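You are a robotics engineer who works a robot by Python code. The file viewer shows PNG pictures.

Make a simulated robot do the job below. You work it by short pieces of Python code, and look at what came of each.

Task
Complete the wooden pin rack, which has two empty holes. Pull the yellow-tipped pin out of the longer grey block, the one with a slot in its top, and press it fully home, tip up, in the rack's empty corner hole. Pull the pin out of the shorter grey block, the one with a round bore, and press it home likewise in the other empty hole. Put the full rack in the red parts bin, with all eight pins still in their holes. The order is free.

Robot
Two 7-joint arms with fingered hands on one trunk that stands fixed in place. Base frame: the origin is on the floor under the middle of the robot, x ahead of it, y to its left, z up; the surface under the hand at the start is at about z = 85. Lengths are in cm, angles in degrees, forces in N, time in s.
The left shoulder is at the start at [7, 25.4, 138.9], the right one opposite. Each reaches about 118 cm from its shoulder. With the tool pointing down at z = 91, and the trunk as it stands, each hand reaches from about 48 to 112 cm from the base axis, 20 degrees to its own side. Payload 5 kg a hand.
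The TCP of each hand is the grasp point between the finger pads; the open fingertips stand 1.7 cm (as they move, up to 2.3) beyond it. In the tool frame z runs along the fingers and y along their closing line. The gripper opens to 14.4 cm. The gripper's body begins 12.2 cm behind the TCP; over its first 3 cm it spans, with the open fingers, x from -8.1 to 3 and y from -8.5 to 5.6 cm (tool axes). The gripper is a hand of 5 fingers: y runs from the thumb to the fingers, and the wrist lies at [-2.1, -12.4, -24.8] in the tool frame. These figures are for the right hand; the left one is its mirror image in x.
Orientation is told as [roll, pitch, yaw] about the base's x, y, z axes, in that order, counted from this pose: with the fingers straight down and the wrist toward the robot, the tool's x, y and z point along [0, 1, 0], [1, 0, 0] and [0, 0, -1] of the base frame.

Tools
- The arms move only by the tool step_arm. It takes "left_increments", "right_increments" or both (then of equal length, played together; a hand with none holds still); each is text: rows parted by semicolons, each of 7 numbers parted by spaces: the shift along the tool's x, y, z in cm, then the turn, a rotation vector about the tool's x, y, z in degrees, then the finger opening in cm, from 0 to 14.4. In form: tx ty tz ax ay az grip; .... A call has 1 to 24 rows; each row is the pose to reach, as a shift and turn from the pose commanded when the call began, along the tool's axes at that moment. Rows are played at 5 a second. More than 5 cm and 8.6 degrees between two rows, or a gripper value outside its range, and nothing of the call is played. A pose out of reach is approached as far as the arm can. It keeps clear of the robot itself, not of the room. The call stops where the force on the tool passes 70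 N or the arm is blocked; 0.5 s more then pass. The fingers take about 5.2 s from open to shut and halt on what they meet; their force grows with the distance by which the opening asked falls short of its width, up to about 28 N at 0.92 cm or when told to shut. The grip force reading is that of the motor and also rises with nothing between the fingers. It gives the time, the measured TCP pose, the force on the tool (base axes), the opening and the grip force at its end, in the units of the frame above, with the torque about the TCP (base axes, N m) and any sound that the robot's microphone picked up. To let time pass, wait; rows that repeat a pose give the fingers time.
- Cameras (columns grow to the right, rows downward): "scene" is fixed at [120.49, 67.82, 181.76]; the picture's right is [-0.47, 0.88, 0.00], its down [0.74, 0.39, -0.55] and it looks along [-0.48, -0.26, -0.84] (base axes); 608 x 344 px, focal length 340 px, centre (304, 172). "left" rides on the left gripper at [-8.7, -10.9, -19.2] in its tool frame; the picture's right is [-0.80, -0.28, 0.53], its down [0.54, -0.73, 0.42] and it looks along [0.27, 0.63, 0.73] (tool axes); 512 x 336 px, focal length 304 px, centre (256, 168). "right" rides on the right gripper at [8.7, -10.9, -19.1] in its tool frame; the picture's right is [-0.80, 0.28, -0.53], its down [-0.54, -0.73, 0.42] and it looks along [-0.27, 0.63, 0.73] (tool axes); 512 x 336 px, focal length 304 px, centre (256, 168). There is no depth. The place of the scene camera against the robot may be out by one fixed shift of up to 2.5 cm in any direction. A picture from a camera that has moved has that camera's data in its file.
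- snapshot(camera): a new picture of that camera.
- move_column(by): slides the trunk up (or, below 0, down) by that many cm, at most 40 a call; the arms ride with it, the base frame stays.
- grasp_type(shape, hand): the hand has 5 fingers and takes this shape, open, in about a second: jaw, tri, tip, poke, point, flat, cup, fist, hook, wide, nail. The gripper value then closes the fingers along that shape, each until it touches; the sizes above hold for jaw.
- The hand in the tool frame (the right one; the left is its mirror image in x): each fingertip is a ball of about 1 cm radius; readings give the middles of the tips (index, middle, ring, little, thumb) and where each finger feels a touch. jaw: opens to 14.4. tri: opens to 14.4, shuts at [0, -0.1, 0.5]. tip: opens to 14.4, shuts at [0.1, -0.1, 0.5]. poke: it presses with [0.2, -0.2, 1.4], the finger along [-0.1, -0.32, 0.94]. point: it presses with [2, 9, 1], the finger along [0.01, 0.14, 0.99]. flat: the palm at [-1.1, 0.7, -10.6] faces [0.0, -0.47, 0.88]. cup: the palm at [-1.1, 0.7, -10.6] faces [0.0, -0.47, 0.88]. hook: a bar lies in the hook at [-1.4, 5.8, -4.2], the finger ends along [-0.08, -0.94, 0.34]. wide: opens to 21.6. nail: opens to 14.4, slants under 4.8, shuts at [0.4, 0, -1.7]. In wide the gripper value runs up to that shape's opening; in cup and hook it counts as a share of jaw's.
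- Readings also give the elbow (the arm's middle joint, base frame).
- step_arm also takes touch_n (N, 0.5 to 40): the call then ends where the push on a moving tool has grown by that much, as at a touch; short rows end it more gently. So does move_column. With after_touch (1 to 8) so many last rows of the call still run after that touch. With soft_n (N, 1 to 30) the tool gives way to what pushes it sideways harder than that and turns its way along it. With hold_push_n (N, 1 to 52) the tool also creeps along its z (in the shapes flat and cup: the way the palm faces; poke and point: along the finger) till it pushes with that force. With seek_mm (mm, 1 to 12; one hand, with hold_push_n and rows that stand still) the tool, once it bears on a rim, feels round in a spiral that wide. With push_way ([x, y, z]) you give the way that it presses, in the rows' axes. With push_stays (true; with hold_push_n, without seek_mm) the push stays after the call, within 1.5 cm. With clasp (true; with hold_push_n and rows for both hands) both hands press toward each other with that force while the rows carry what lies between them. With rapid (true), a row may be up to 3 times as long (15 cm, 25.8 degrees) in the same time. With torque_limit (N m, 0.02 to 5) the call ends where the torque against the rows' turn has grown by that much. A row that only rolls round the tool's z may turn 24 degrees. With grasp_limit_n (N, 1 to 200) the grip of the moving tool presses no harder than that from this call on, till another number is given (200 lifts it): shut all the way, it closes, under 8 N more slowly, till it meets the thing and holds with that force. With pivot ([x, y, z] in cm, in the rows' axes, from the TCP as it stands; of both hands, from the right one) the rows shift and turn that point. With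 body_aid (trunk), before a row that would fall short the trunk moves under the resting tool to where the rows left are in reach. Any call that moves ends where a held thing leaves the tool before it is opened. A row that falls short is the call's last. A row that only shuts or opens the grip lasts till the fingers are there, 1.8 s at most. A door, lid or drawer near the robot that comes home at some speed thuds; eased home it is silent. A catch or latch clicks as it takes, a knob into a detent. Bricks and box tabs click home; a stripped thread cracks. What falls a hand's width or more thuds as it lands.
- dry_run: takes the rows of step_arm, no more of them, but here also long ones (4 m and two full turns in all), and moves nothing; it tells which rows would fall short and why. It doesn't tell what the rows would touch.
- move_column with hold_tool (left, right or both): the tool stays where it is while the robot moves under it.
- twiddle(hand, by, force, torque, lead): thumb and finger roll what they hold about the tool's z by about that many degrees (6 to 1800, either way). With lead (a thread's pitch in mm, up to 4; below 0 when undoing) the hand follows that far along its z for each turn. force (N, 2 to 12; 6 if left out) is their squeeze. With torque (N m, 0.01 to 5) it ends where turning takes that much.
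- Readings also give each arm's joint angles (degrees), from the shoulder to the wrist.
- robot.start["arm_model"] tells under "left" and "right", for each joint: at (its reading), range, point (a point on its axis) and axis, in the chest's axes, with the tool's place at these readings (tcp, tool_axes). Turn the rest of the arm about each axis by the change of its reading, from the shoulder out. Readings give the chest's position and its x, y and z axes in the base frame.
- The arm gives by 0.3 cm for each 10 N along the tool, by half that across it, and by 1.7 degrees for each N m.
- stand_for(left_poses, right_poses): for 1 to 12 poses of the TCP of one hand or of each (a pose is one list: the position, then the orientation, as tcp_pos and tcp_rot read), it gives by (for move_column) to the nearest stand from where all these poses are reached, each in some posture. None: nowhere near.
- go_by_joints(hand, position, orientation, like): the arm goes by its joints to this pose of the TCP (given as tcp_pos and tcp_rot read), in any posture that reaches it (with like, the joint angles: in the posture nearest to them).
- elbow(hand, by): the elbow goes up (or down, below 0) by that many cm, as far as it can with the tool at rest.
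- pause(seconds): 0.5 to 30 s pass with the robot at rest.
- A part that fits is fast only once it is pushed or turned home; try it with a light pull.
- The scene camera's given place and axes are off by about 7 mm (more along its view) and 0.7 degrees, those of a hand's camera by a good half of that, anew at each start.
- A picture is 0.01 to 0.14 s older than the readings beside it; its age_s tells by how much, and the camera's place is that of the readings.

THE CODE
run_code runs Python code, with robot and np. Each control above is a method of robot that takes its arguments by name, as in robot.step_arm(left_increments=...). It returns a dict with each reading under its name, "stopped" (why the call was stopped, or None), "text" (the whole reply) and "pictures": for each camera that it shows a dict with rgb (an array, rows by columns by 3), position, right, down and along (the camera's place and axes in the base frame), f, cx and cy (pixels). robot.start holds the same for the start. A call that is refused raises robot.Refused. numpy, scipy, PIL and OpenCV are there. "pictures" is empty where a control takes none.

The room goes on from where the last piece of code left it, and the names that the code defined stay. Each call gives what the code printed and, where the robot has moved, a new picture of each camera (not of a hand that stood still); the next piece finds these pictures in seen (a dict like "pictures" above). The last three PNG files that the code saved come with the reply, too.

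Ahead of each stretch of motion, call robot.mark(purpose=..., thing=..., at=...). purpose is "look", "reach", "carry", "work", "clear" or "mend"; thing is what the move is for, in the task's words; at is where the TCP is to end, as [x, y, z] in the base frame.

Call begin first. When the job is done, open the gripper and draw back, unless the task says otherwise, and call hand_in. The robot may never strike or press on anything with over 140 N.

Request:
begin()

```text
The code runs in /workdir/runs/start0.
time_s: 0.0
left_tcp_pos: [55.23, 58.74, 122.78]
left_tcp_rot: [0.0, 0.1, 0.0]
left_wrist_force: [0.6, -0.5, 0.3]
left_ft_torque: [-0.01, 0.01, 0.02]
left_gripper_width: 14.35
left_gripper_force: 0.0
left_shape: jaw
left_fingertips: [[-1.0, 8.17, 0.47], [1.7, 8.23, 0.68], [3.86, 8.38, 0.02], [6.12, 8.01, -2.67], [0.08, -8.24, 0.27]]
left_joint angles: [-1.3, 65.2, 34.4, 121.1, 69.9, -94.2, 15.4]
left_elbow: [9.54, 68.7, 121.03]
right_tcp_pos: [82.47, 12.12, 122.84]
right_tcp_rot: [0.0, 0.1, 0.1]
right_wrist_force: [-0.2, -0.1, -1.1]
right_ft_torque: [0.01, 0.0, -0.01]
right_gripper_width: 14.36
right_gripper_force: 0.0
right_shape: jaw
right_fingertips: [[0.87, 8.13, 0.49], [-1.59, 8.19, 0.6], [-3.98, 8.24, -0.02], [-6.12, 7.96, -2.59], [0.01, -8.27, 0.32]]
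right_joint angles: [62.0, -8.8, -35.7, 83.1, 8.1, -108.0, 38.5]
right_elbow: [48.73, -16.39, 120.06]
trunk travel left (down, up): [-48.7, 45.3]
chest position: [0.78, 0.56, 138.96]
chest axes: [[1.0, 0.0, -0.005], [0.0, 1.0, -0.0034], [0.005, 0.0034, 1.0]]
at 0 s; pictures: scene, right, left
```

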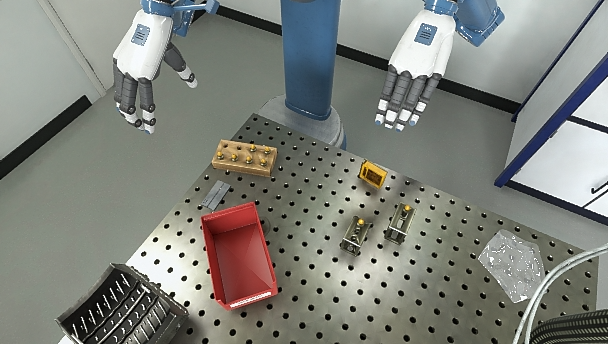

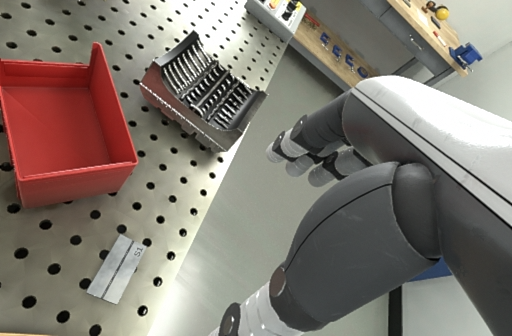

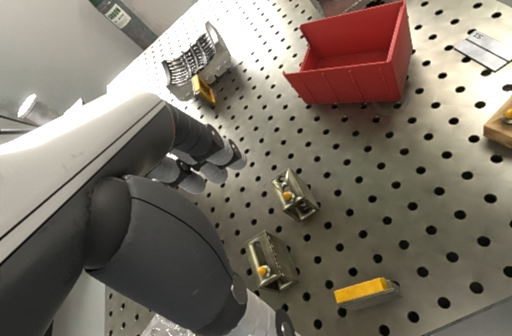

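```python
from PIL import Image
import cv2
print(robot.start.keys())
P0=robot.start['pictures']
for k,p in P0.items():
    print(k,{a:(b if a!='rgb' else b.shape) for a,b in p.items()})
print(robot.start['arm_model'])
def crop(p,box,s,name):
    im=Image.fromarray(np.asarray(p['rgb']).astype(np.uint8)).crop(box)
    im=im.resize((im.width*s,im.height*s),Image.BICUBIC); im.save(name)
crop(P0['scene'],(195,120,295,200),10,'a.png')
crop(P0['scene'],(325,150,435,270),8,'b.png')
crop(P0['left'],(225,155,345,305),7,'c.png')
```

```text
dict_keys(['stopped', 'text', 'time_s', 'left_tcp_pos', 'left_tcp_rot', 'left_wrist_force', 'left_ft_torque', 'left_gripper_width', 'left_gripper_force', 'left_shape', 'left_fingertips', 'left_joint angles', 'left_elbow', 'right_tcp_pos', 'right_tcp_rot', 'right_wrist_force', 'right_ft_torque', 'right_gripper_width', 'right_gripper_force', 'right_shape', 'right_fingertips', 'right_joint angles', 'right_elbow', 'trunk travel left (down, up)', 'chest position', 'chest axes', 'pictures', 'arm_model'])
scene {'position': array([120.49,  67.82, 181.76]), 'right': array([-0.4712,  0.882 ,  0.    ]), 'down': array([ 0.7374,  0.3939, -0.5486]), 'along': array([-0.4839, -0.2585, -0.8361]), 'f': 339.6, 'cx': 304.0, 'cy': 172.0, 'age_s': 0.056, 'rgb': (344, 608, 3)}
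right {'position': array([ 71.71,  21.  , 141.95]), 'right': array([ 0.2849, -0.7958,  0.5344]), 'down': array([-0.7269, -0.5428, -0.4206]), 'along': array([ 0.6248, -0.2685, -0.7331]), 'f': 303.9, 'cx': 256.0, 'cy': 168.0, 'age_s': 0.033, 'rgb': (336, 512, 3)}
left {'position': array([ 44.38,  49.95, 142.  ]), 'right': array([-0.2834, -0.7976, -0.5324]), 'down': array([-0.7266,  0.5409, -0.4235]), 'along': array([ 0.6258,  0.2668, -0.7329]), 'f': 303.9, 'cx': 256.0, 'cy': 168.0, 'age_s': 0.044, 'rgb': (336, 512, 3)}
{'left': {'at': [-1.35, 65.16, 34.38, 121.1, 69.94, -94.17, 15.36], 'range': [[-66.0, 170.0], [-23.0, 147.0], [-147.0, 147.0], [2.0, 144.0], [-164.0, 164.0], [-115.0, 115.0], [-172.0, 172.0]], 'point': [[6.3, 16.7, 0.13], [6.3, 24.9, 0.16], [6.19, 37.66, -5.69], [8.87, 68.27, -17.6], [20.3, 67.73, -9.08], [41.41, 59.86, 9.77], [44.76, 59.89, 5.4]], 'axis': [[0.0, -1.0, -0.0034], [0.9998, 0.0001, -0.0185], [0.0078, -0.9089, 0.417], [0.5508, -0.3442, -0.7604], [-0.7187, 0.2678, -0.6417], [-0.2098, -0.9634, -0.167], [-0.609, -0.0049, 0.7932]], 'slides': [False, False, False, False, False, False, False], 'tcp': [54.06, 57.88, -14.95], 'tool_axes': [[-0.0003, 1.0, 0.0059], [1.0, 0.0002, 0.009], [0.009, 0.0059, -0.9999]]}, 'right': {'at': [62.01, -8.78, -35.72, 83.07, 8.08, -108.0, 38.55], 'range': [[-66.0, 170.0], [-23.0, 147.0], [-147.0, 147.0], [2.0, 144.0], [-164.0, 164.0], [-115.0, 115.0], [-172.0, 172.0]], 'point': [[6.3, -17.64, 0.02], [6.3, -25.84, -0.01], [18.59, -23.68, -6.45], [48.3, -16.6, -18.81], [56.79, -8.17, -11.04], [68.59, 9.13, 9.56], [71.94, 9.15, 5.2]], 'axis': [[0.0, -1.0, -0.0034], [-0.4649, 0.003, -0.8854], [0.875, 0.1543, -0.4589], [0.3812, -0.8039, 0.4565], [0.4019, 0.5888, 0.7013], [0.4944, -0.7841, 0.3751], [0.6089, 0.0045, -0.7932]],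 'slides': [False, False, False, False, False, False, False], 'tcp': [81.24, 11.4, -15.13], 'tool_axes': [[-0.0001, 1.0, 0.0056], [1.0, 0.0, 0.0089], [0.0089, 0.0056, -0.9999]]}}
at 0 s; pictures: a.png, b.png, c.png
```

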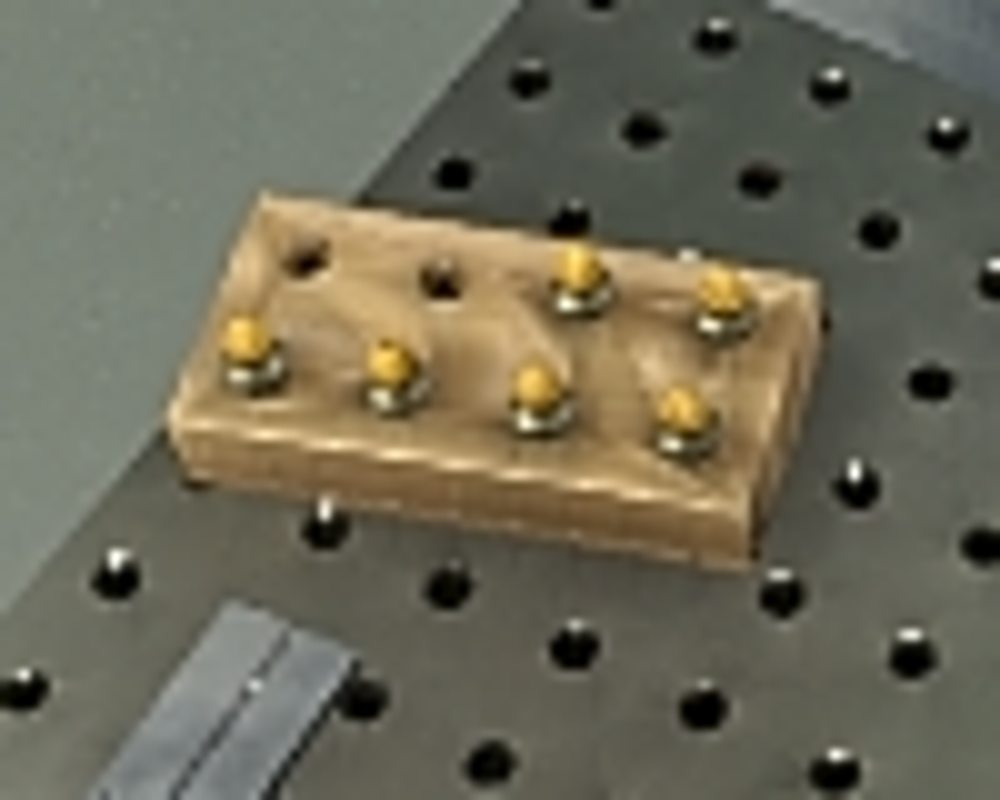

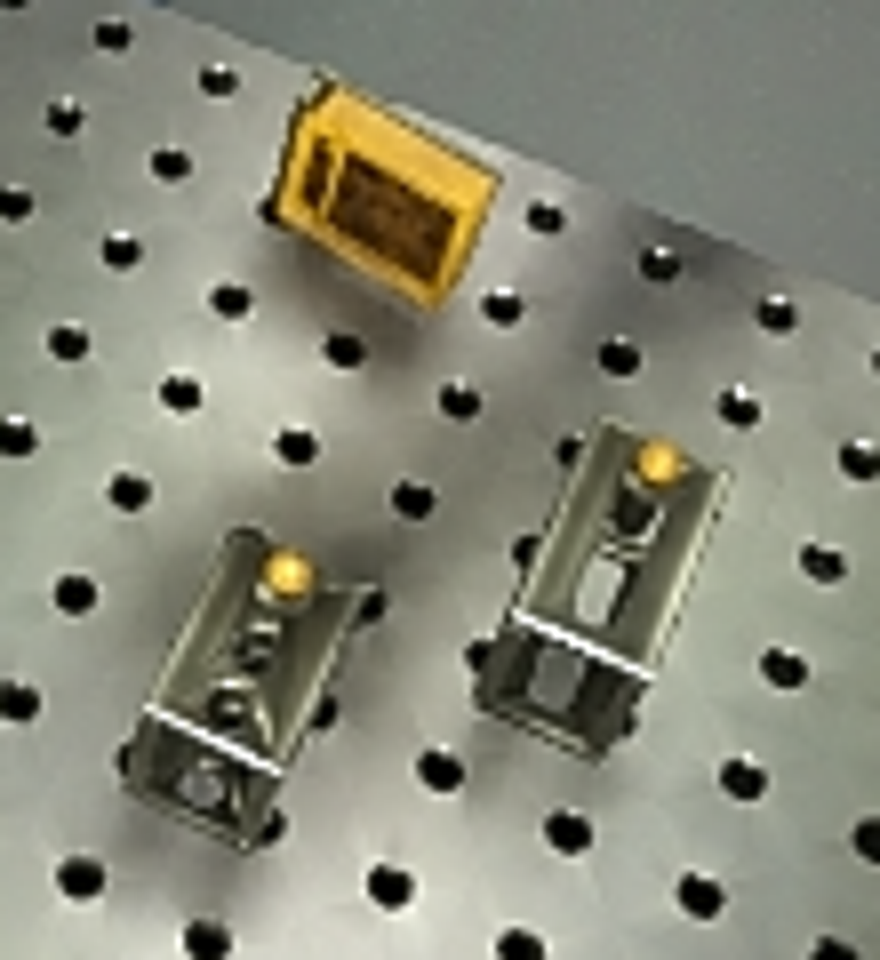

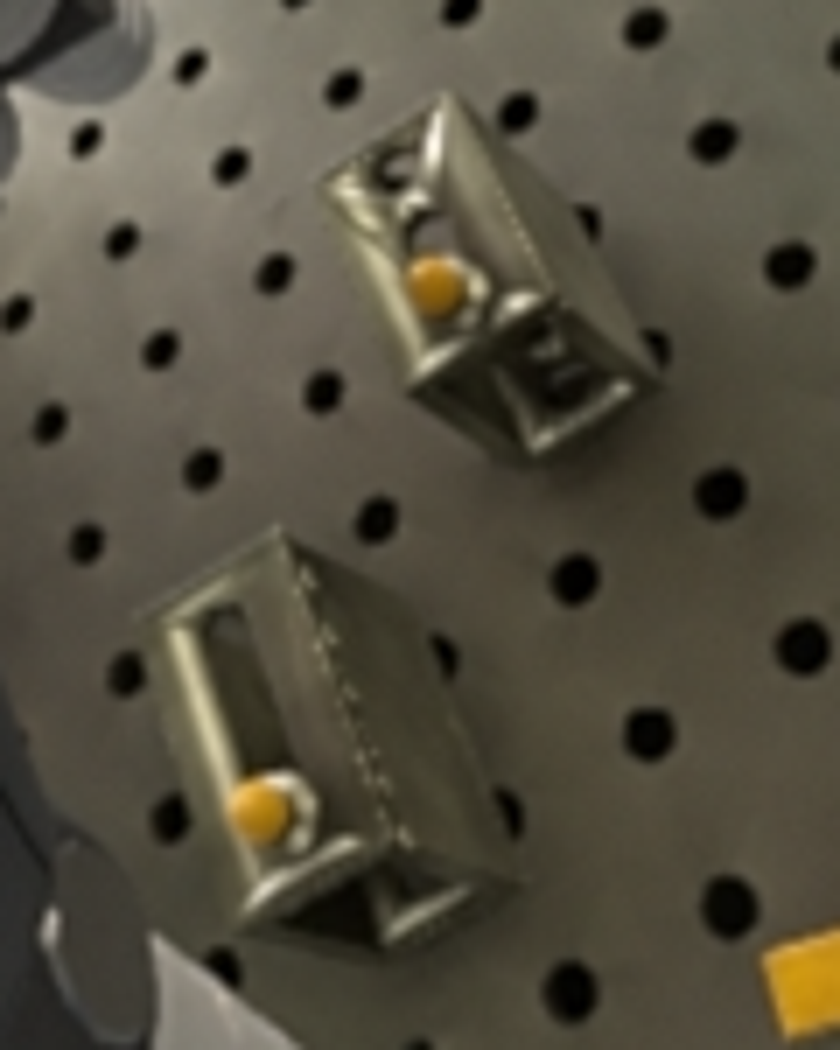

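```python
def ray(p,u,v):
    d=np.array(p['along'])+np.array(p['right'])*(u-p['cx'])/p['f']+np.array(p['down'])*(v-p['cy'])/p['f']
    return np.array(p['position'],float),d/np.linalg.norm(d)
def onz(p,u,v,z):
    o,d=ray(p,u,v); return o+d*(z-o[2])/d[2]
def proj(p,X):
    d=np.asarray(X,float)-np.array(p['position']); z=d@np.array(p['along'])
    return np.stack([p['cx']+p['f']*(d@np.array(p['right']))/z,p['cy']+p['f']*(d@np.array(p['down']))/z],-1)
def tri(obs):
    A=np.zeros((3,3));b=np.zeros(3)
    for p,u,v in obs:
        o,d=ray(p,u,v);M=np.eye(3)-np.outer(d,d);A+=M;b+=M@o
    X=np.linalg.solve(A,b)
    return X,[np.round(proj(p,X)-[u,v],1) for p,u,v in obs]
S,L,R=P0['scene'],P0['left'],P0['right']
np.set_printoptions(precision=2,suppress=True,linewidth=150)
print('long pin',tri([(S,325+659/8,150+461/8),(L,225+260/7,155+811/7)]))
print('short pin',tri([(S,325+289/8,150+572/8),(L,225+435/7,155+288/7)]))
crop(S,(0,0,608,344),3,'a.png')
crop(L,(0,0,512,336),3,'b.png')
crop(R,(0,0,512,336),3,'c.png')
```

```text
long pin (array([65.34, 73.47, 92.67]), [array([ 2.1, -0.1]), array([ 2.4, -2.3])])
short pin (array([76.03, 63.31, 92.81]), [array([2.3, 0.3]), array([ 2.4, -2.3])])
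at 0 s; pictures: a.png, b.png, c.png
```

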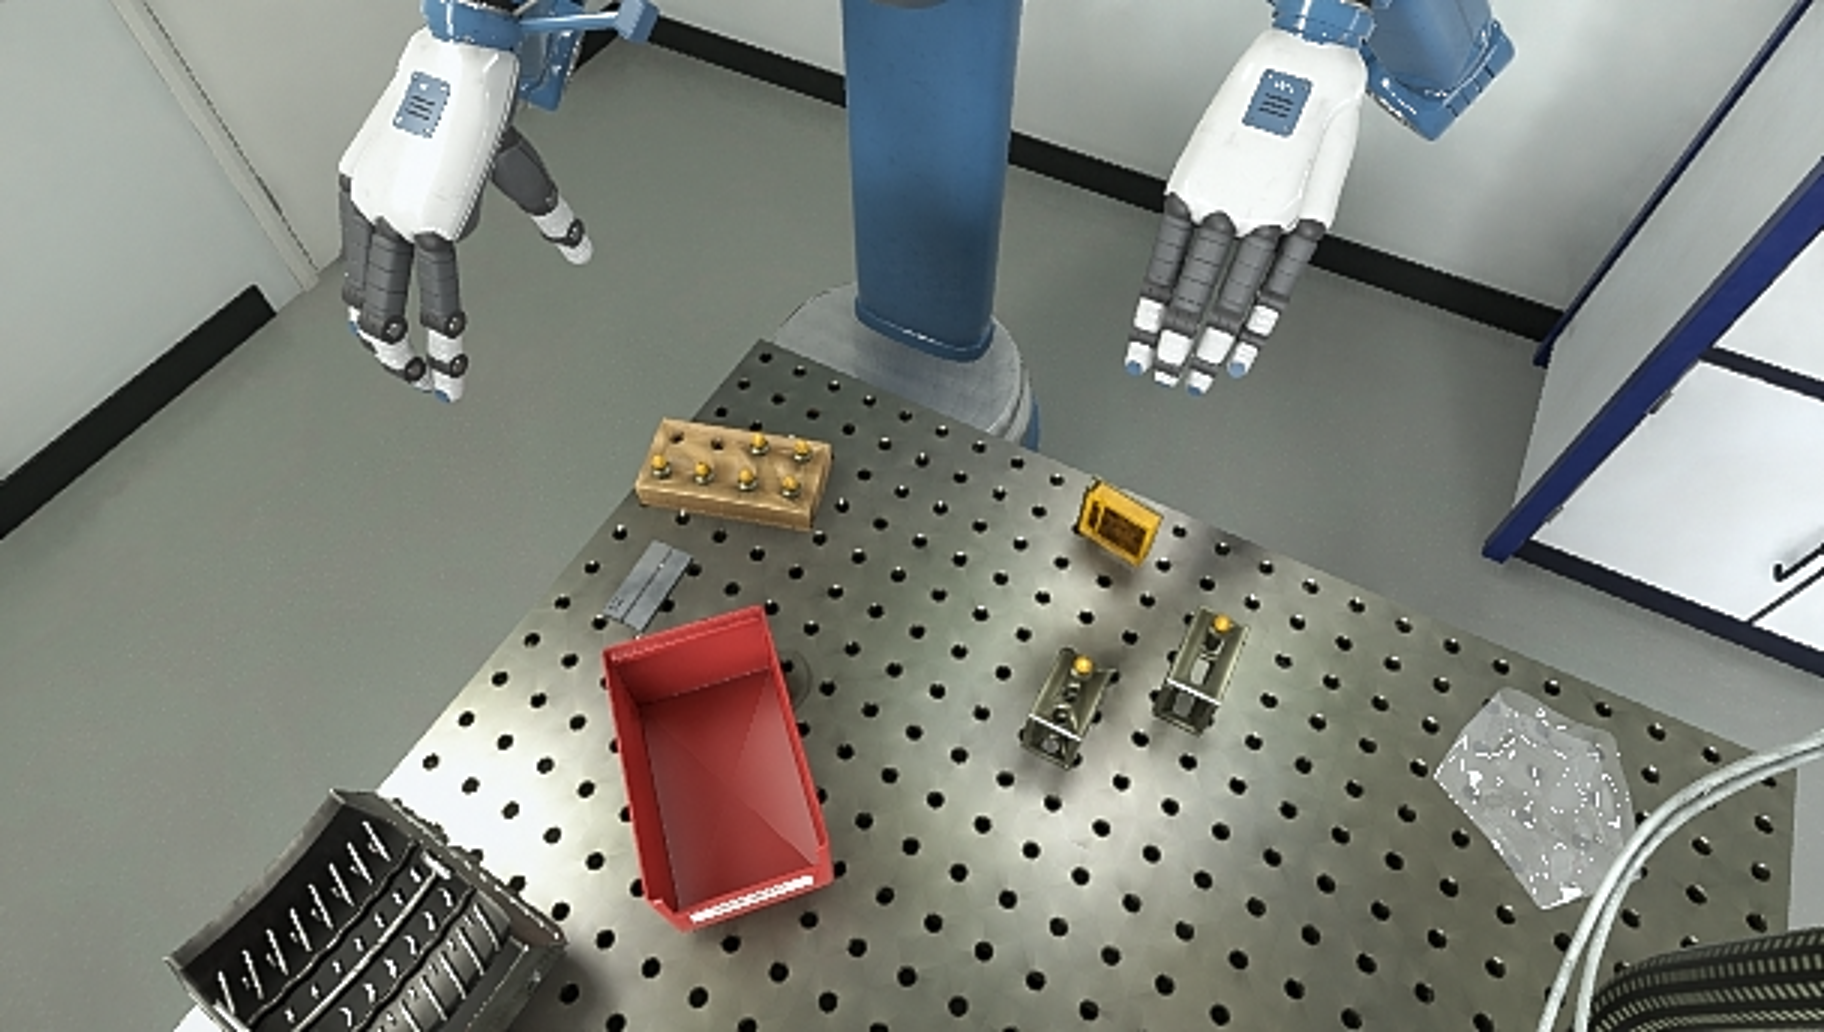

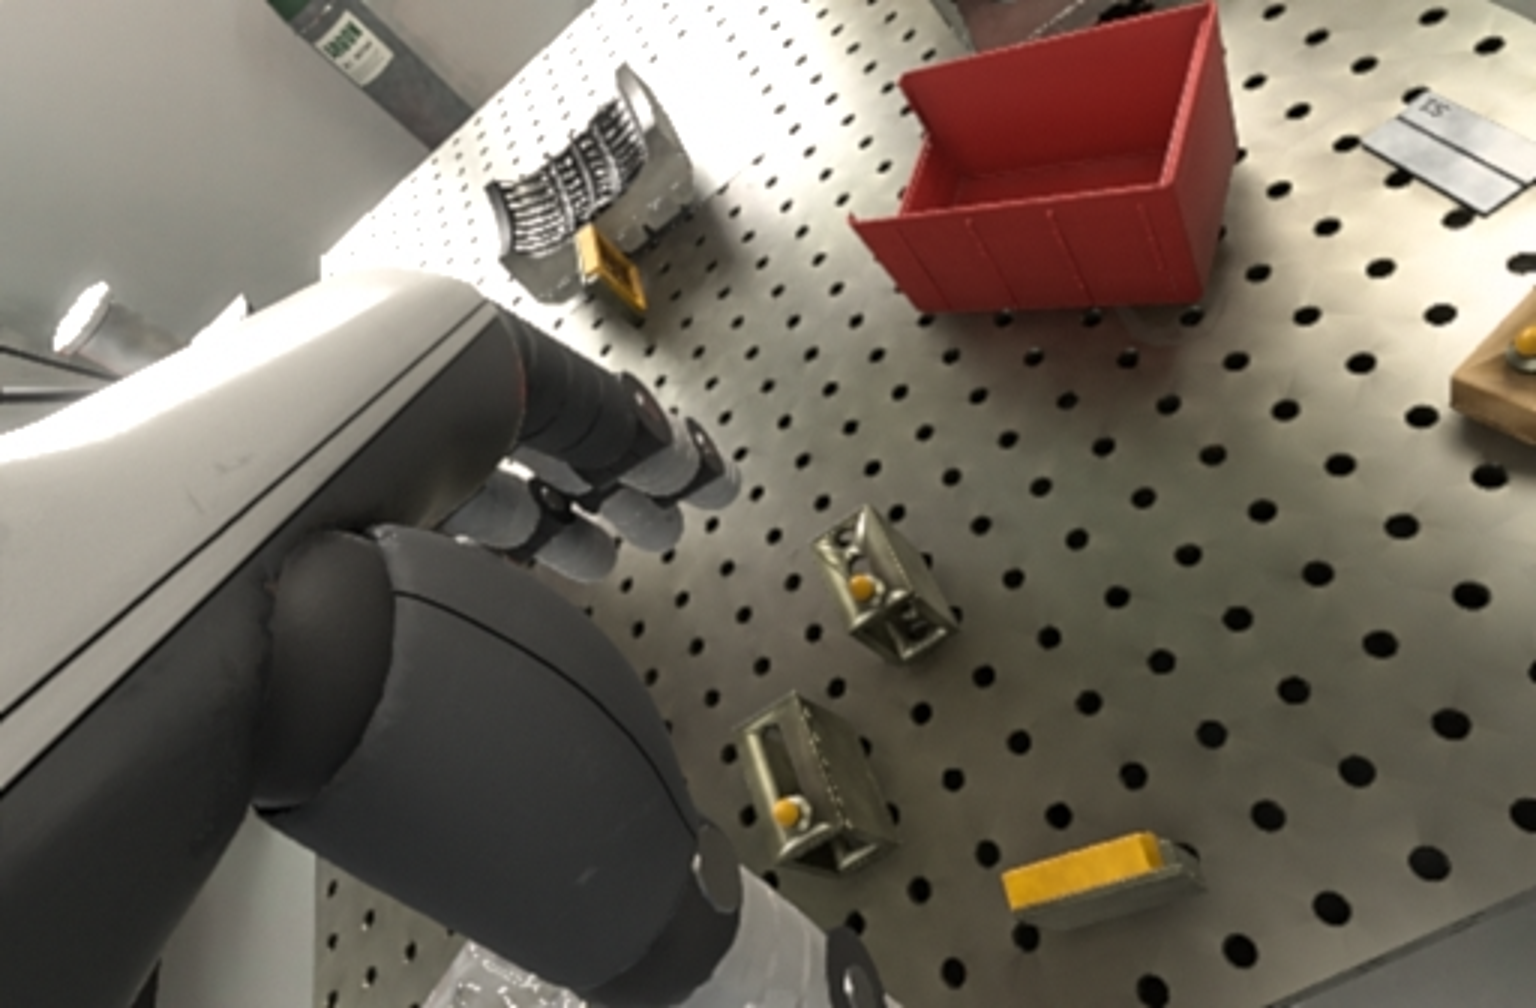

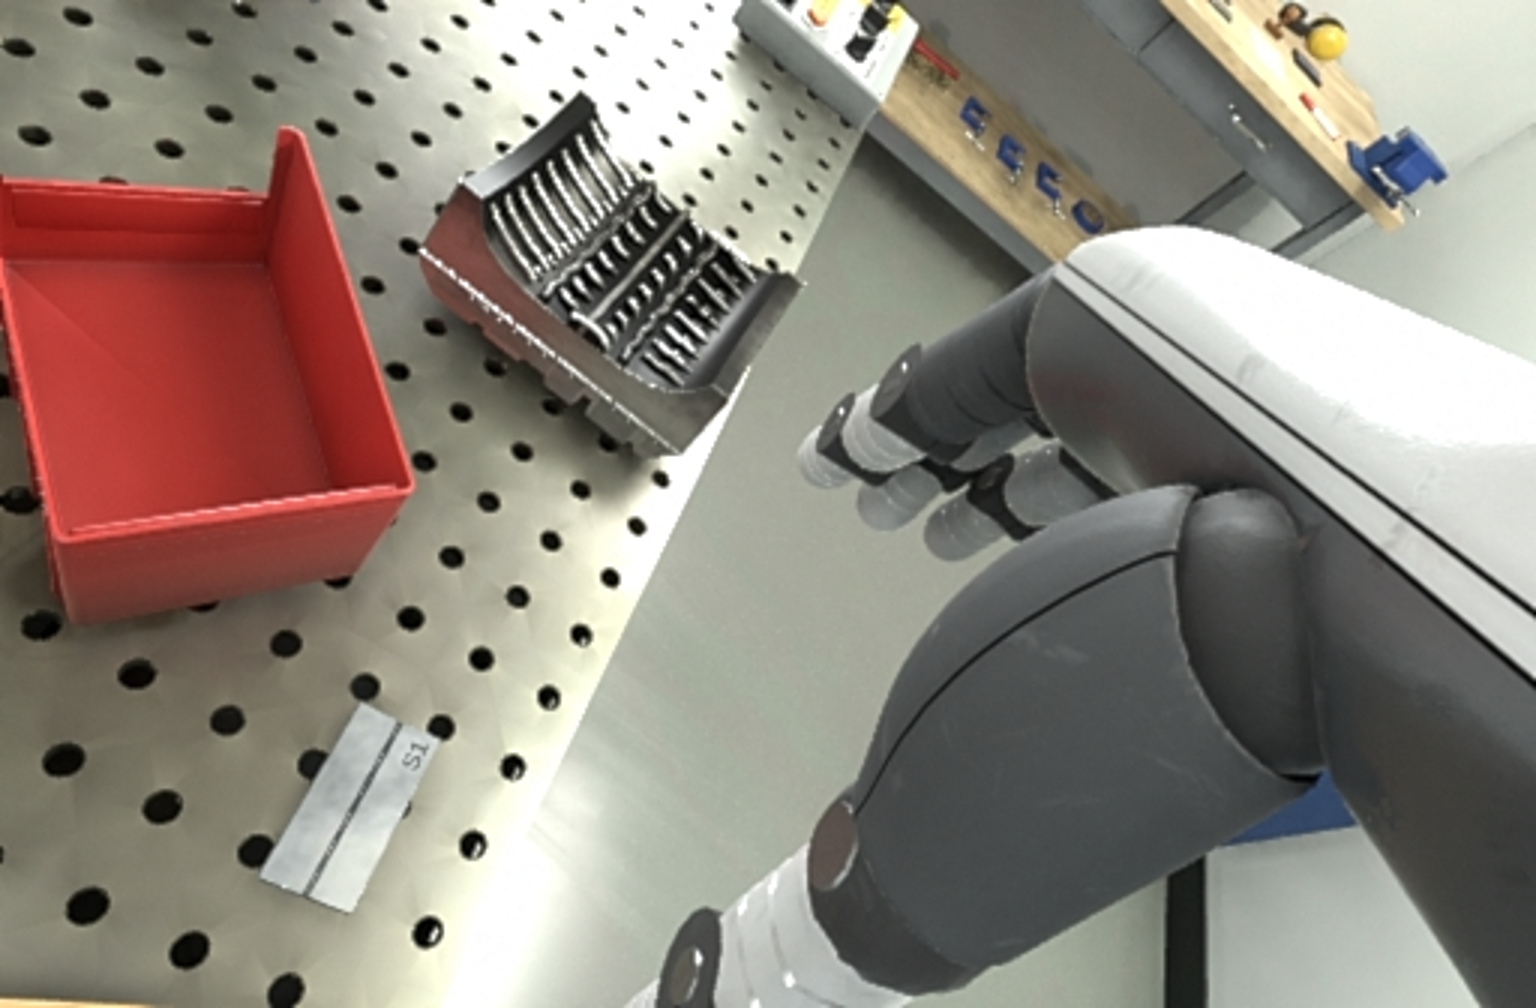

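```python
from scipy import ndimage as ndi
from scipy.optimize import least_squares
from scipy.spatial.transform import Rotation as Rot
def avgshot(cam,n=6):
    ps=[robot.snapshot(camera=cam)['pictures'][cam] for _ in range(n)]
    p=dict(ps[-1]); p['rgb']=np.mean([np.asarray(q['rgb'],float) for q in ps],0); return p
def holes(p,k=21):
    g=np.asarray(p['rgb'],float).mean(2)
    bg=ndi.median_filter(g,k)
    m=(g<0.55*bg)&(g<110)
    lab,n=ndi.label(m); out=[]
    for i,sl in enumerate(ndi.find_objects(lab)):
        ys,xs=np.nonzero(lab[sl]==i+1); ys=ys+sl[0].start; xs=xs+sl[1].start
        a=len(xs)
        if a<6: continue
        u,v=xs.mean()+.5,ys.mean()+.5
        if u<5 or v<5 or u>g.shape[1]-5 or v>g.shape[0]-5: continue
        X=onz(p,u,v,85); o,d=ray(p,u,v)
        if d[2]>-0.3: continue
        c=proj(p,X+0.8*np.array([[np.cos(t),np.sin(t),0] for t in np.linspace(0,6.283,24,endpoint=False)]))
        ae=cv2.contourArea(c.astype(np.float32))
        if not 0.55<a/ae<1.5: continue
        mm=np.zeros_like(m); mm[ys,xs]=True; mm=ndi.binary_dilation(mm)
        w=np.clip(1-g/bg,0,0.7)*mm
        Y,Xx=np.nonzero(mm); ww=w[Y,Xx]
        out.append([(Xx*ww).sum()/ww.sum()+.5,(Y*ww).sum()/ww.sum()+.5,a/ae,(g[Y,Xx]/bg[Y,Xx]).max()])
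    return np.array(out)
import matplotlib; 
HS,HL,HR=holes(S),holes(L,31),holes(R,31)
print(len(HS),len(HL),len(HR))
img=np.full((1400,1200,3),255,np.uint8)
for H,p,c in((HS,S,(255,0,0)),(HL,L,(0,160,0)),(HR,R,(0,0,255))):
    for h in H:
        X=onz(p,h[0],h[1],85); cv2.circle(img,(int((X[0]-30)*10),int((140-X[1])*10)),3,c,-1)
Image.fromarray(img).save('a.png')
```

```text
Traceback (most recent call last):
  File "code3", line 29, in <module>
    import matplotlib;
    ^^^^^^^^^^^^^^^^^
ModuleNotFoundError: No module named 'matplotlib'
at 0 s; pictures: none, as the robot has not moved
```

```python
HS,HL,HR=holes(S),holes(L,31),holes(R,31)
print(len(HS),len(HL),len(HR))
img=np.full((1400,1200,3),255,np.uint8)
for H,p,c in((HS,S,(255,0,0)),(HL,L,(0,160,0)),(HR,R,(0,0,255))):
    for h in H:
        X=onz(p,h[0],h[1],85); cv2.circle(img,(int((X[0]-30)*10),int((140-X[1])*10)),3,c,-1)
Image.fromarray(img).save('a.png')
```

```text
219 130 98
at 0 s; pictures: a.png
```

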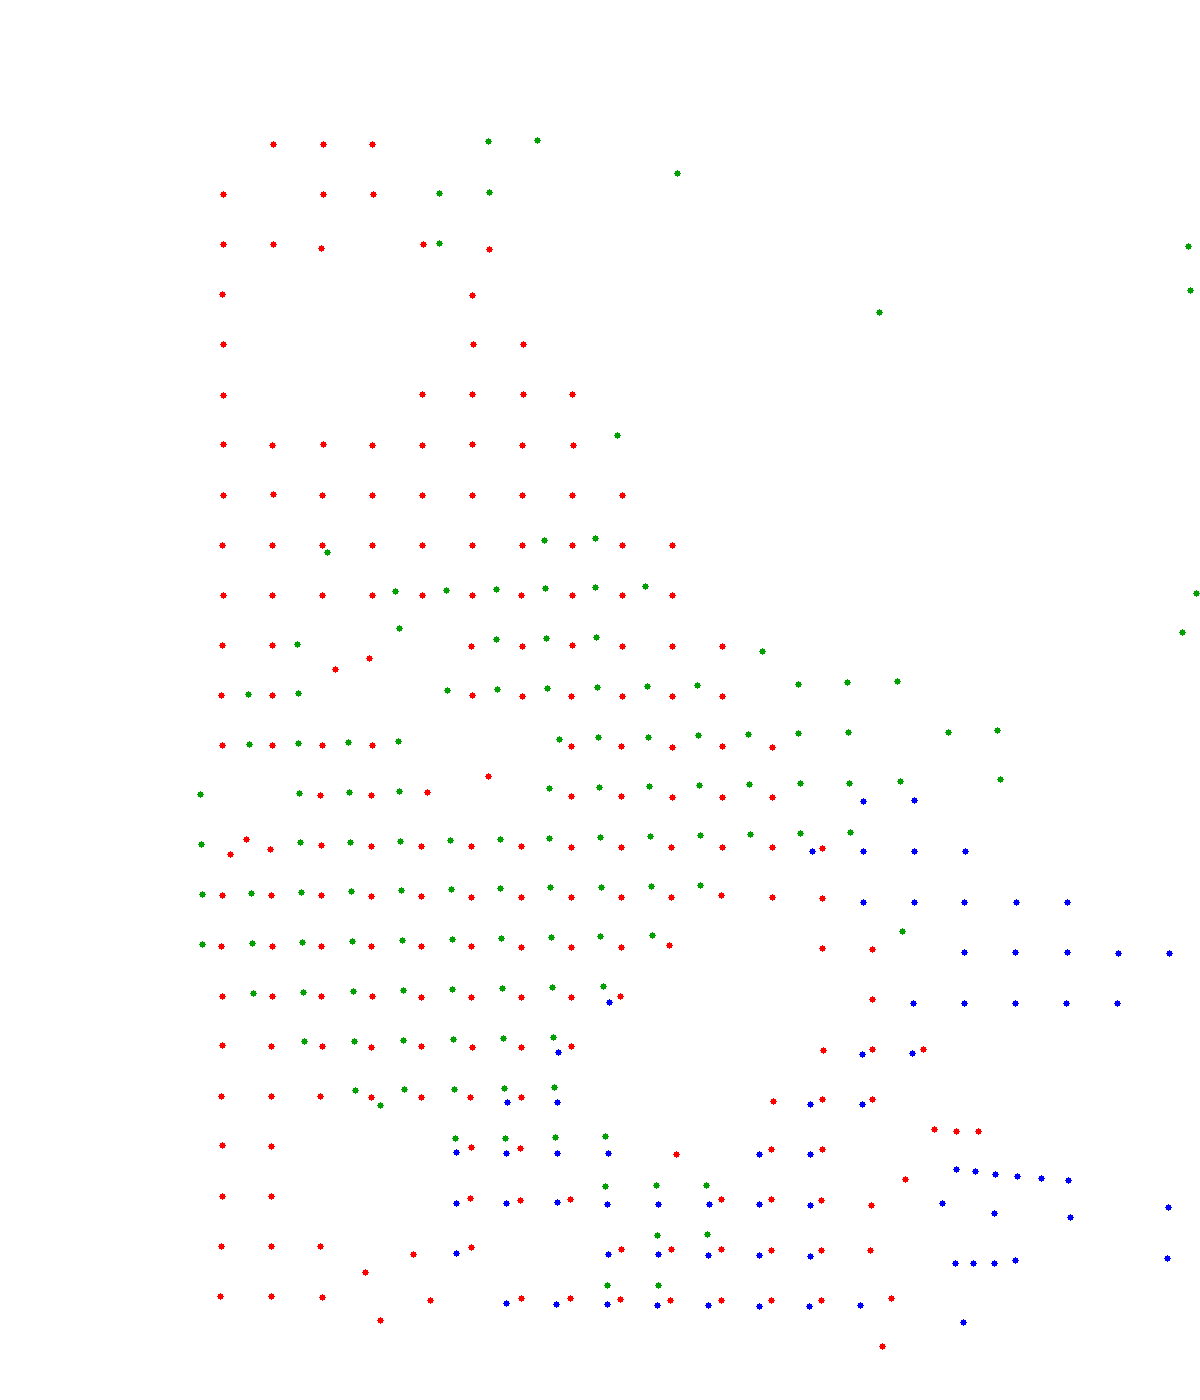

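```python
G0=np.array([50.5,10.0,85.0])   # nominal grid frame origin
def camR(p): return np.stack([p['right'],p['down'],p['along']],1)
def withpose(p,pos,Rm):
    q=dict(p); q['position']=np.array(pos); q['right'],q['down'],q['along']=Rm[:,0],Rm[:,1],Rm[:,2]; return q
def ortho(M):
    U,_,V=np.linalg.svd(M); return U@V
def pnp(p,H,shift=(0,0,0),verbose=True,maxd=130):
    R0=ortho(camR(p)); x=np.r_[shift,0,0,0].astype(float)
    mk=lambda x: withpose(p,p['position']+x[:3],Rot.from_rotvec(x[3:6]).as_matrix()@R0)
    for thr in (1.6,0.8,0.35,0.2):
        q=mk(x); X=np.array([onz(q,h[0],h[1],85) for h in H])
        Xg=np.round((X-G0)/5)*5+G0; ok=(np.linalg.norm(X-Xg,axis=1)<thr)&(np.linalg.norm(X-q['position'],axis=1)<maxd)
        r=least_squares(lambda x:(proj(mk(x),Xg[ok])-H[ok,:2]).ravel(),x,loss='soft_l1',f_scale=0.2); x=r.x
    q=mk(x); q['gX']=Xg[ok]; q['gU']=H[ok,:2]
    if verbose: print('n',ok.sum(),'rms',np.sqrt((r.fun**2).mean()).round(3),'med',np.median(abs(r.fun)).round(3),'dpos',x[:3],'drot',np.degrees(x[3:]))
    return q
S=avgshot('scene',8); L=avgshot('left',6); R=avgshot('right',4)
HS,HL,HR=holes(S),holes(L,31),holes(R,31)
Sg=pnp(S,HS,(-1.7,0,0)); Lg=pnp(L,HL); Rg=pnp(R,HR)
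print('long pin',tri([(Sg,325+659/8,150+461/8),(Lg,225+260/7,155+811/7)]))
print('short pin',tri([(Sg,325+289/8,150+572/8),(Lg,225+435/7,155+288/7)]))
crop(S,(195,120,295,200),10,'a.png')
crop(S,(325,150,435,270),8,'b.png')
crop(L,(225,155,345,305),7,'c.png')
```

```text
n 183 rms 0.099 med 0.049 dpos [-1.01 -0.23 -0.76] drot [-0.03  0.51  0.14]
n 117 rms 0.122 med 0.063 dpos [ 0.49 -0.46  0.37] drot [-0.    0.25 -1.02]
n 75 rms 0.121 med 0.06 dpos [ 0.32  0.27 -0.31] drot [0.02 0.46 0.33]
long pin (array([65.21, 72.43, 94.58]), [array([ 0.1, -0. ]), array([ 0.1, -0.1])])
short pin (array([75.49, 62.48, 94.5 ]), [array([0.1, 0. ]), array([ 0.1, -0.1])])
at 0 s; pictures: a.png, b.png, c.png
```

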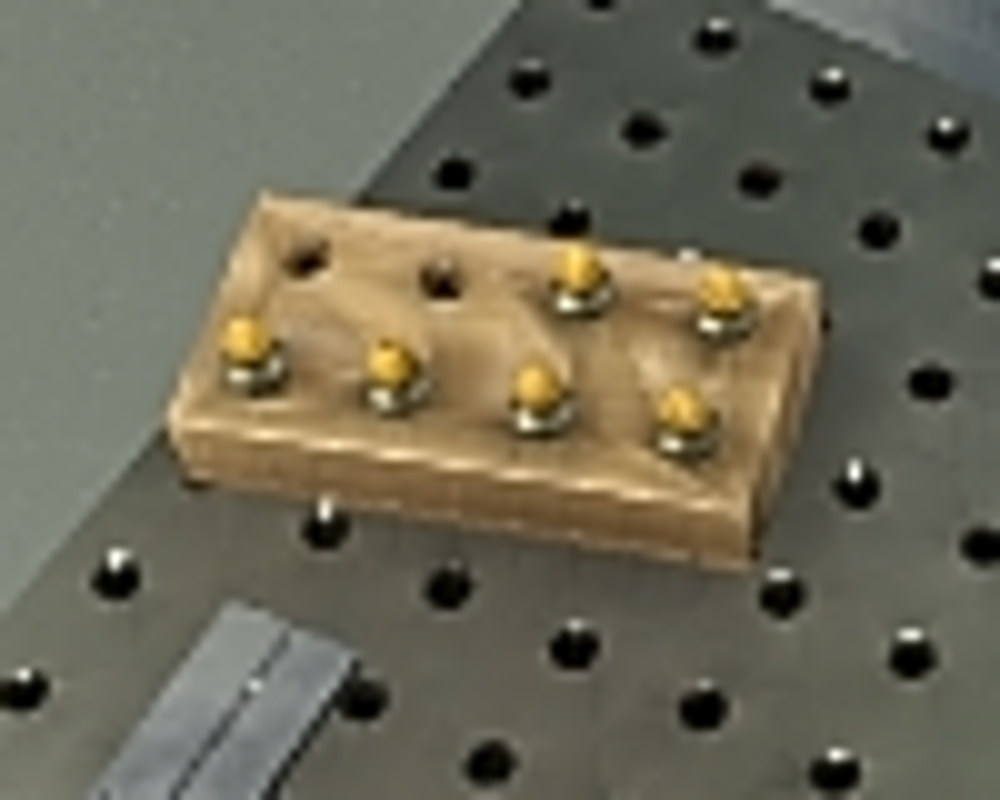

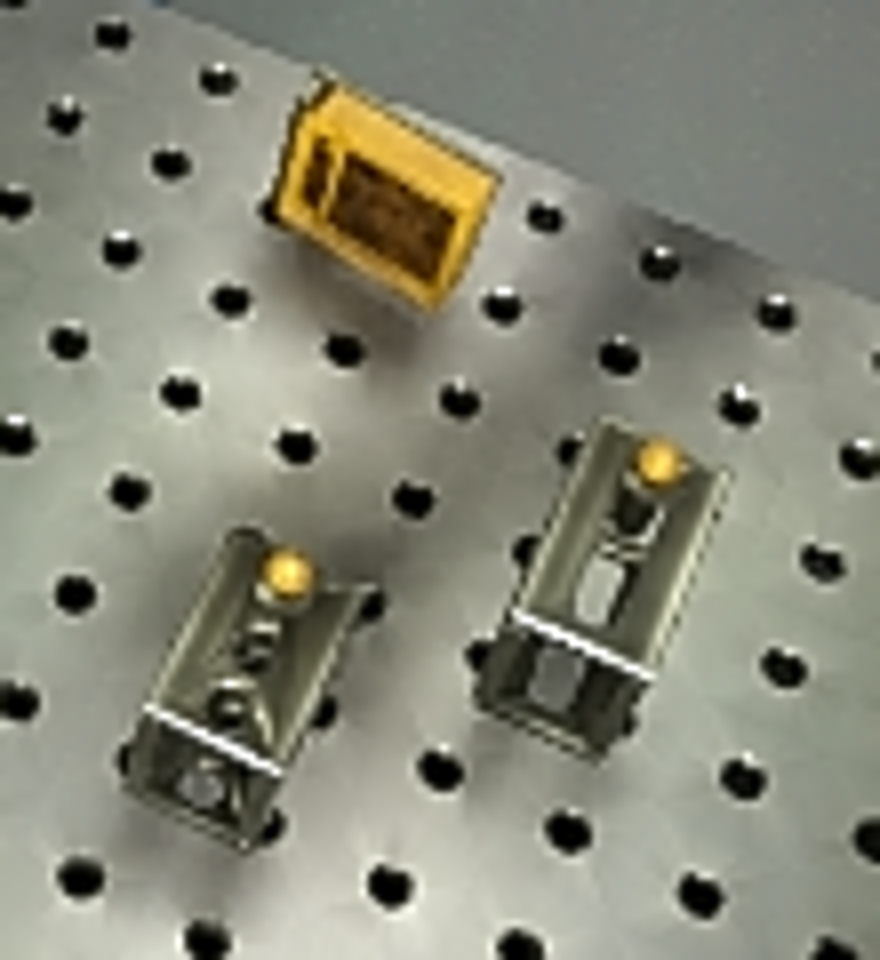

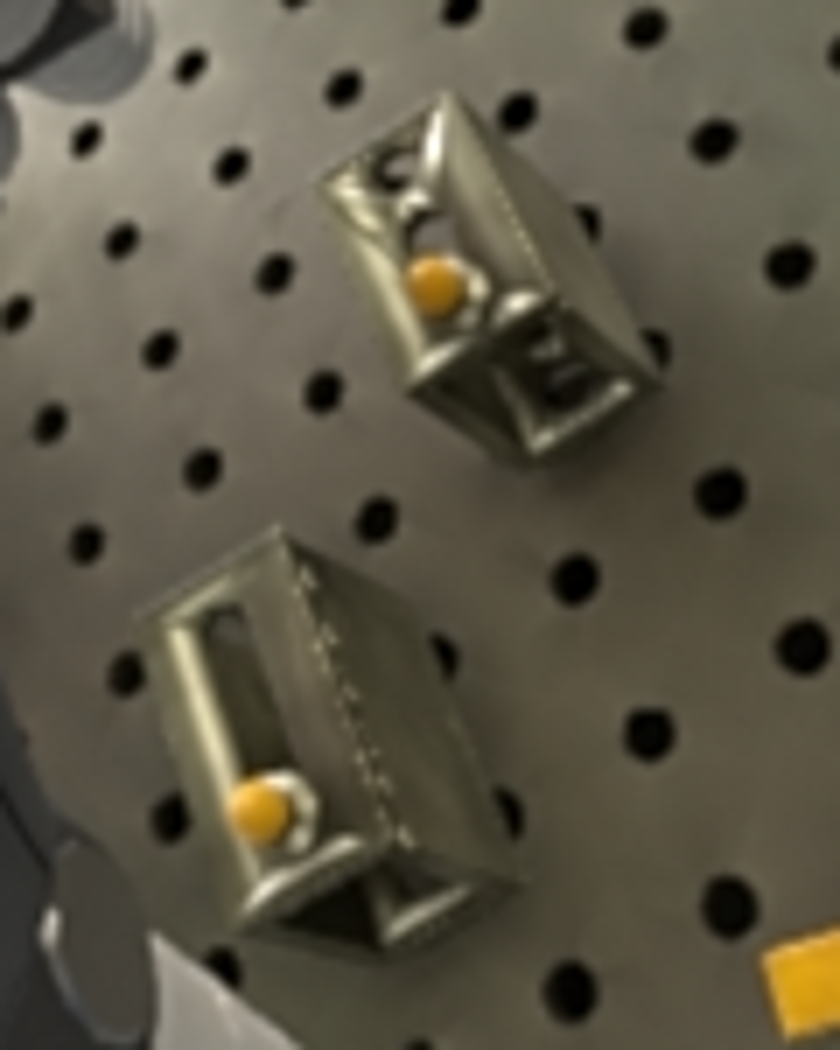

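```python
sb=lambda x,y:(Sg,325+x/8,150+y/8); lb=lambda x,y:(Lg,225+x/7,155+y/7)
for a,b in zip([(605,420),(728,470),(655,680),(513,613)],[(418,845),(240,925),(135,615),(280,527)]): print('long',tri([sb(*a),lb(*b)]))
for a,b in zip([(238,530),(372,588),(280,772),(147,708)],[(555,295),(410,388),(318,183),(447,92)]): print('short',tri([sb(*a),lb(*b)]))
sr=lambda x,y:(Sg,195+x/10,120+y/10)
print('rack top corner',tri([sr(750,503),(Lg,1452/3,377/3)]))
print('rack bottom corner',tri([sr(748,570),(Lg,1453/3,408/3)]), onz(*sr(748,570),85),onz(*sr(188,482),85))
print('rack pin',tri([sr(682,408),(Lg,1529/3,341/3)]))
for z in (88,88.5):
    print(z,[onz(*sr(*a),z) for a in [(262,192),(820,275),(750,503),(167,418)]])
    print(' holes',[onz(*sr(*a),z) for a in [(307,257),(440,279),(582,298),(724,320),(255,372),(396,394),(541,415),(686,438)]])
s3=lambda x,y:(Sg,x/3,y/3); l3=lambda x,y:(Lg,x/3,y/3); r3=lambda x,y:(Rg,x/3,y/3)
print('bin',tri([s3(762,607),l3(1168,186),r3(58,541)]),tri([s3(604,650),l3(1213,3),r3(412,488)]),tri([s3(648,902),l3(903,75),r3(290,128)]),tri([s3(829,845),l3(850,216)]),sep='\n')
print('bin bottom',onz(*l3(1200,303),85),onz(*l3(920,311),85),onz(*r3(72,624),85),onz(*r3(352,577),85),onz(*r3(268,263),85.3))
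crop(L,(452,70,512,170),10,'a.png')
```

```text
long (array([63.24, 69.96, 92.31]), [array([-1., -0.]), array([-1.2,  1.1])])
long (array([63.47, 74.77, 93.1 ]), [array([-0.2,  0. ]), array([-0.2,  0.2])])
long (array([72.63, 75.02, 93.13]), [array([-0.4, -0. ]), array([-0.4,  0.4])])
long (array([72.55, 69.86, 93.14]), [array([-0.2, -0. ]), array([-0.2,  0.2])])
short (array([74.13, 60.03, 93.06]), [array([-0.3, -0. ]), array([-0.3,  0.3])])
short (array([74.05, 64.97, 93.11]), [array([-0.8, -0.1]), array([-0.9,  0.8])])
short (array([81.78, 64.92, 92.95]), [array([-0.3, -0.1]), array([-0.3,  0.3])])
short (array([81.84, 60.06, 93.06]), [array([0., 0.]), array([ 0., -0.])])
rack top corner (array([69.85, 28.75, 88.92]), [array([0.1, 0.1]), array([ 0.3, -0.2])])
rack bottom corner (array([70.05, 28.44, 84.91]), [array([0.2, 0.1]), array([ 0.3, -0.3])]) [70.09 28.4  85.  ] [76.13  9.68 85.  ]
rack pin (array([68.62, 25.63, 90.57]), [array([0.4, 0.3]), array([ 0.9, -0.7])])
88 [array([66.24,  6.33, 88.  ]), array([60.07, 25.47, 88.  ]), array([69.35, 28.31, 88.  ]), array([75.71,  9.3 , 88.  ])]
 holes [array([67.86,  9.42, 88.  ]), array([66.47, 14.02, 88.  ]), array([64.83, 18.78, 88.  ]), array([63.31, 23.57, 88.  ]), array([72.75, 10.76, 88.  ]), array([71.24, 15.49, 88.  ]), array([69.64, 20.27, 88.  ]), array([68.13, 25.05, 88.  ])]
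88.5 [array([66.52,  6.66, 88.5 ]), array([60.39, 25.69, 88.5 ]), array([69.62, 28.52, 88.5 ]), array([75.95,  9.62, 88.5 ])]
 holes [array([68.14,  9.73, 88.5 ]), array([66.75, 14.31, 88.5 ]), array([65.12, 19.04, 88.5 ]), array([63.61, 23.81, 88.5 ]), array([73.  , 11.07, 88.5 ]), array([71.5 , 15.77, 88.5 ]), array([69.91, 20.52, 88.5 ]), array([68.4 , 25.28, 88.5 ])]
bin
(array([85.75, 33.88, 97.32]), [array([-0.2, -0. ]), array([-0. ,  0.2]), array([-0.4, -0.1])])
(array([96.34, 23.88, 97.53]), [array([-0.1,  0.1]), array([ 0. , -0.2]), array([-0.3,  0.2])])
(array([112.06,  40.67,  97.52]), [array([ 1. , -0.2]), array([-0.6, -0.1]), array([1.7, 0.9])])
(array([101.71,  50.44,  97.59]), [array([-1.2, -0.5]), array([-0.9,  1.1])])
bin bottom [86.15 33.97 85.  ] [101.8   49.97  85.  ] [86.22 34.01 85.  ] [95.94 24.28 85.  ] [111.92  40.58  85.3 ]
at 0 s; pictures: a.png
```

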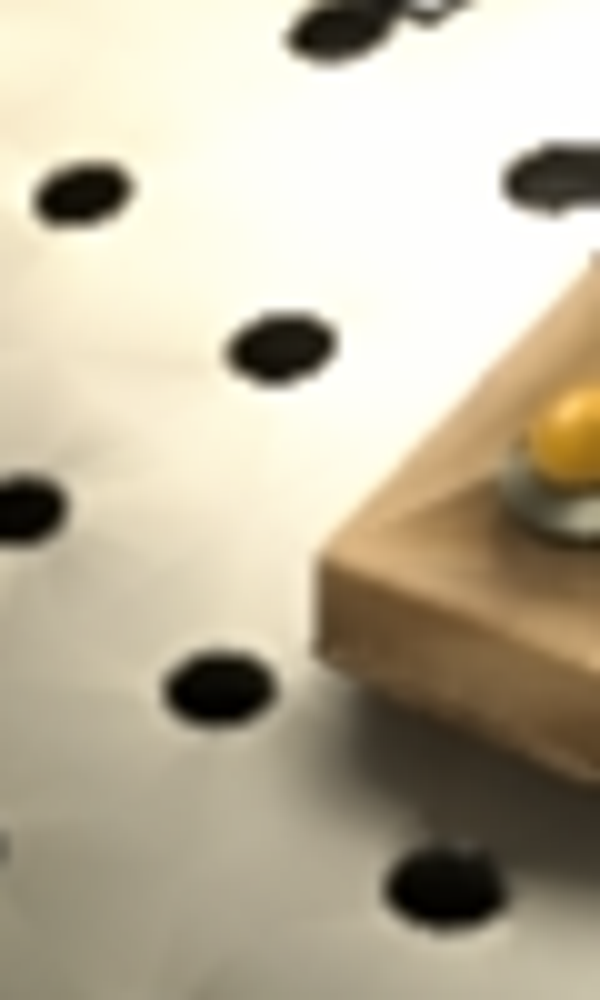

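```python
R0=np.array([[0,1,0],[1,0,0],[0,0,-1.]]).T
def Rof(rpy): return Rot.from_euler('xyz',rpy,degrees=True).as_matrix()@R0
def rpyof(M): return Rot.from_matrix(M@R0.T).as_euler('xyz',degrees=True)
st=dict(robot.start)
def upd(r):
    for k,v in r.items():
        if k!='pictures': st[k]=v
    return r
def pose(h): return np.array(st[h+'_tcp_pos'],float),Rof(st[h+'_tcp_rot'])
def rows(h,path,base=None):
    p0,M0=base if base is not None else pose(h); out=[]
    for p,M,g in path:
        t=M0.T@(np.asarray(p)-p0); a=Rot.from_matrix(M0.T@M).as_rotvec(degrees=True)
        out.append(' '.join('%.3f'%x for x in [*t,*a,g]))
    return '; '.join(out)
def path(h,pts,rpy,g0,g1,n,base=None,gfrac=0.8,rot=(0,1)):
    p0,M0=base if base is not None else pose(h); M1=Rof(rpy) if rpy is not None else M0
    C=np.array([p0]+[np.array(q,float) for q in pts])
    def bez(t):
        c=C.copy()
        while len(c)>1: c=c[:-1]*(1-t)+c[1:]*t
        return c[0]
    T=np.linspace(0,1,400); B=np.array([bez(t) for t in T]); Ls=np.r_[0,np.cumsum(np.linalg.norm(np.diff(B,axis=0),axis=1))]+T*1e-9
    rv=Rot.from_matrix(M0.T@M1).as_rotvec(); out=[]
    for i in range(1,n+1):
        s=(1-np.cos(np.pi*i/n))/2
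        sr_=np.clip((s-rot[0])/(rot[1]-rot[0]),0,1)
        out.append((bez(np.interp(s*Ls[-1],Ls,T)),M0@Rot.from_rotvec(rv*sr_).as_matrix(),g0+(g1-g0)*min(1,i/n/gfrac)))
    return out
def show(r,h='left'):
    print('t',r['time_s'],'stopped:',r['stopped'])
    for k in r:
        if k.startswith(h) : print(' ',k,r[k])
    for k in r:
        if not k.startswith(('left','right','chest','trunk')) and k not in('text','pictures','stopped','time_s'): print(' ',k,r[k])
lp=path('left',[(63,70,116),(65.2,72.4,101)],[0,0,25],14.4,4.5,18)
rp=path('right',[(80,-12,120),(76,-20,99)],[0,0,60],14.4,14.4,18)
print(robot.dry_run(left_increments=rows('left',lp),right_increments=rows('right',rp))['text'])
for ps in ([[68.4,10,91,0,0,18]],[[68.4,17.7,91,0,0,63],[68.4,17.7,106,0,0,63]],[[99,37,91,0,0,1],[99,37,106,0,0,1]],[[75.5,62.5,95,0,0,25]]):
    print(robot.stand_for(left_poses=ps)['text'])
# where the right camera would see the holes from its parking place
def camat(h,p,M):
    p0,M0=np.array(robot.start[h+'_tcp_pos']),Rof(robot.start[h+'_tcp_rot']); c=P0[h]
    return withpose(c,p+M@M0.T@(c['position']-p0),M@M0.T@camR(c))
c=camat('right',np.array([76,-20,99.]),Rof([0,0,60])); print(c['position'],proj(c,[[68.4,10,89],[67,14.6,89],[68.4,10,97],[68,26,89]]))
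```

```text
every row is in reach
left fingertips at the last pose, as now bent (base frame): [[72.9, 74.9, 100.9], [71.9, 77.2, 100.8], [71.0, 79.3, 101.4], [69.8, 81.2, 104.0], [57.6, 68.8, 101.0]]
right fingertips at the last pose, as now bent (base frame): [[79.1, -12.6, 98.6], [81.3, -13.7, 98.5], [83.4, -14.8, 99.1], [85.1, -16.2, 101.7], [71.7, -27.2, 98.8]]
by: 0.0
by: 0.0
by: -10.0
by: 0.0
[ 62.9  -24.88 118.09] [[126.95  21.48]
 [116.22  -7.34]
 [143.64 -36.24]
 [126.17 -55.98]]
at 0 s; pictures: scene
```

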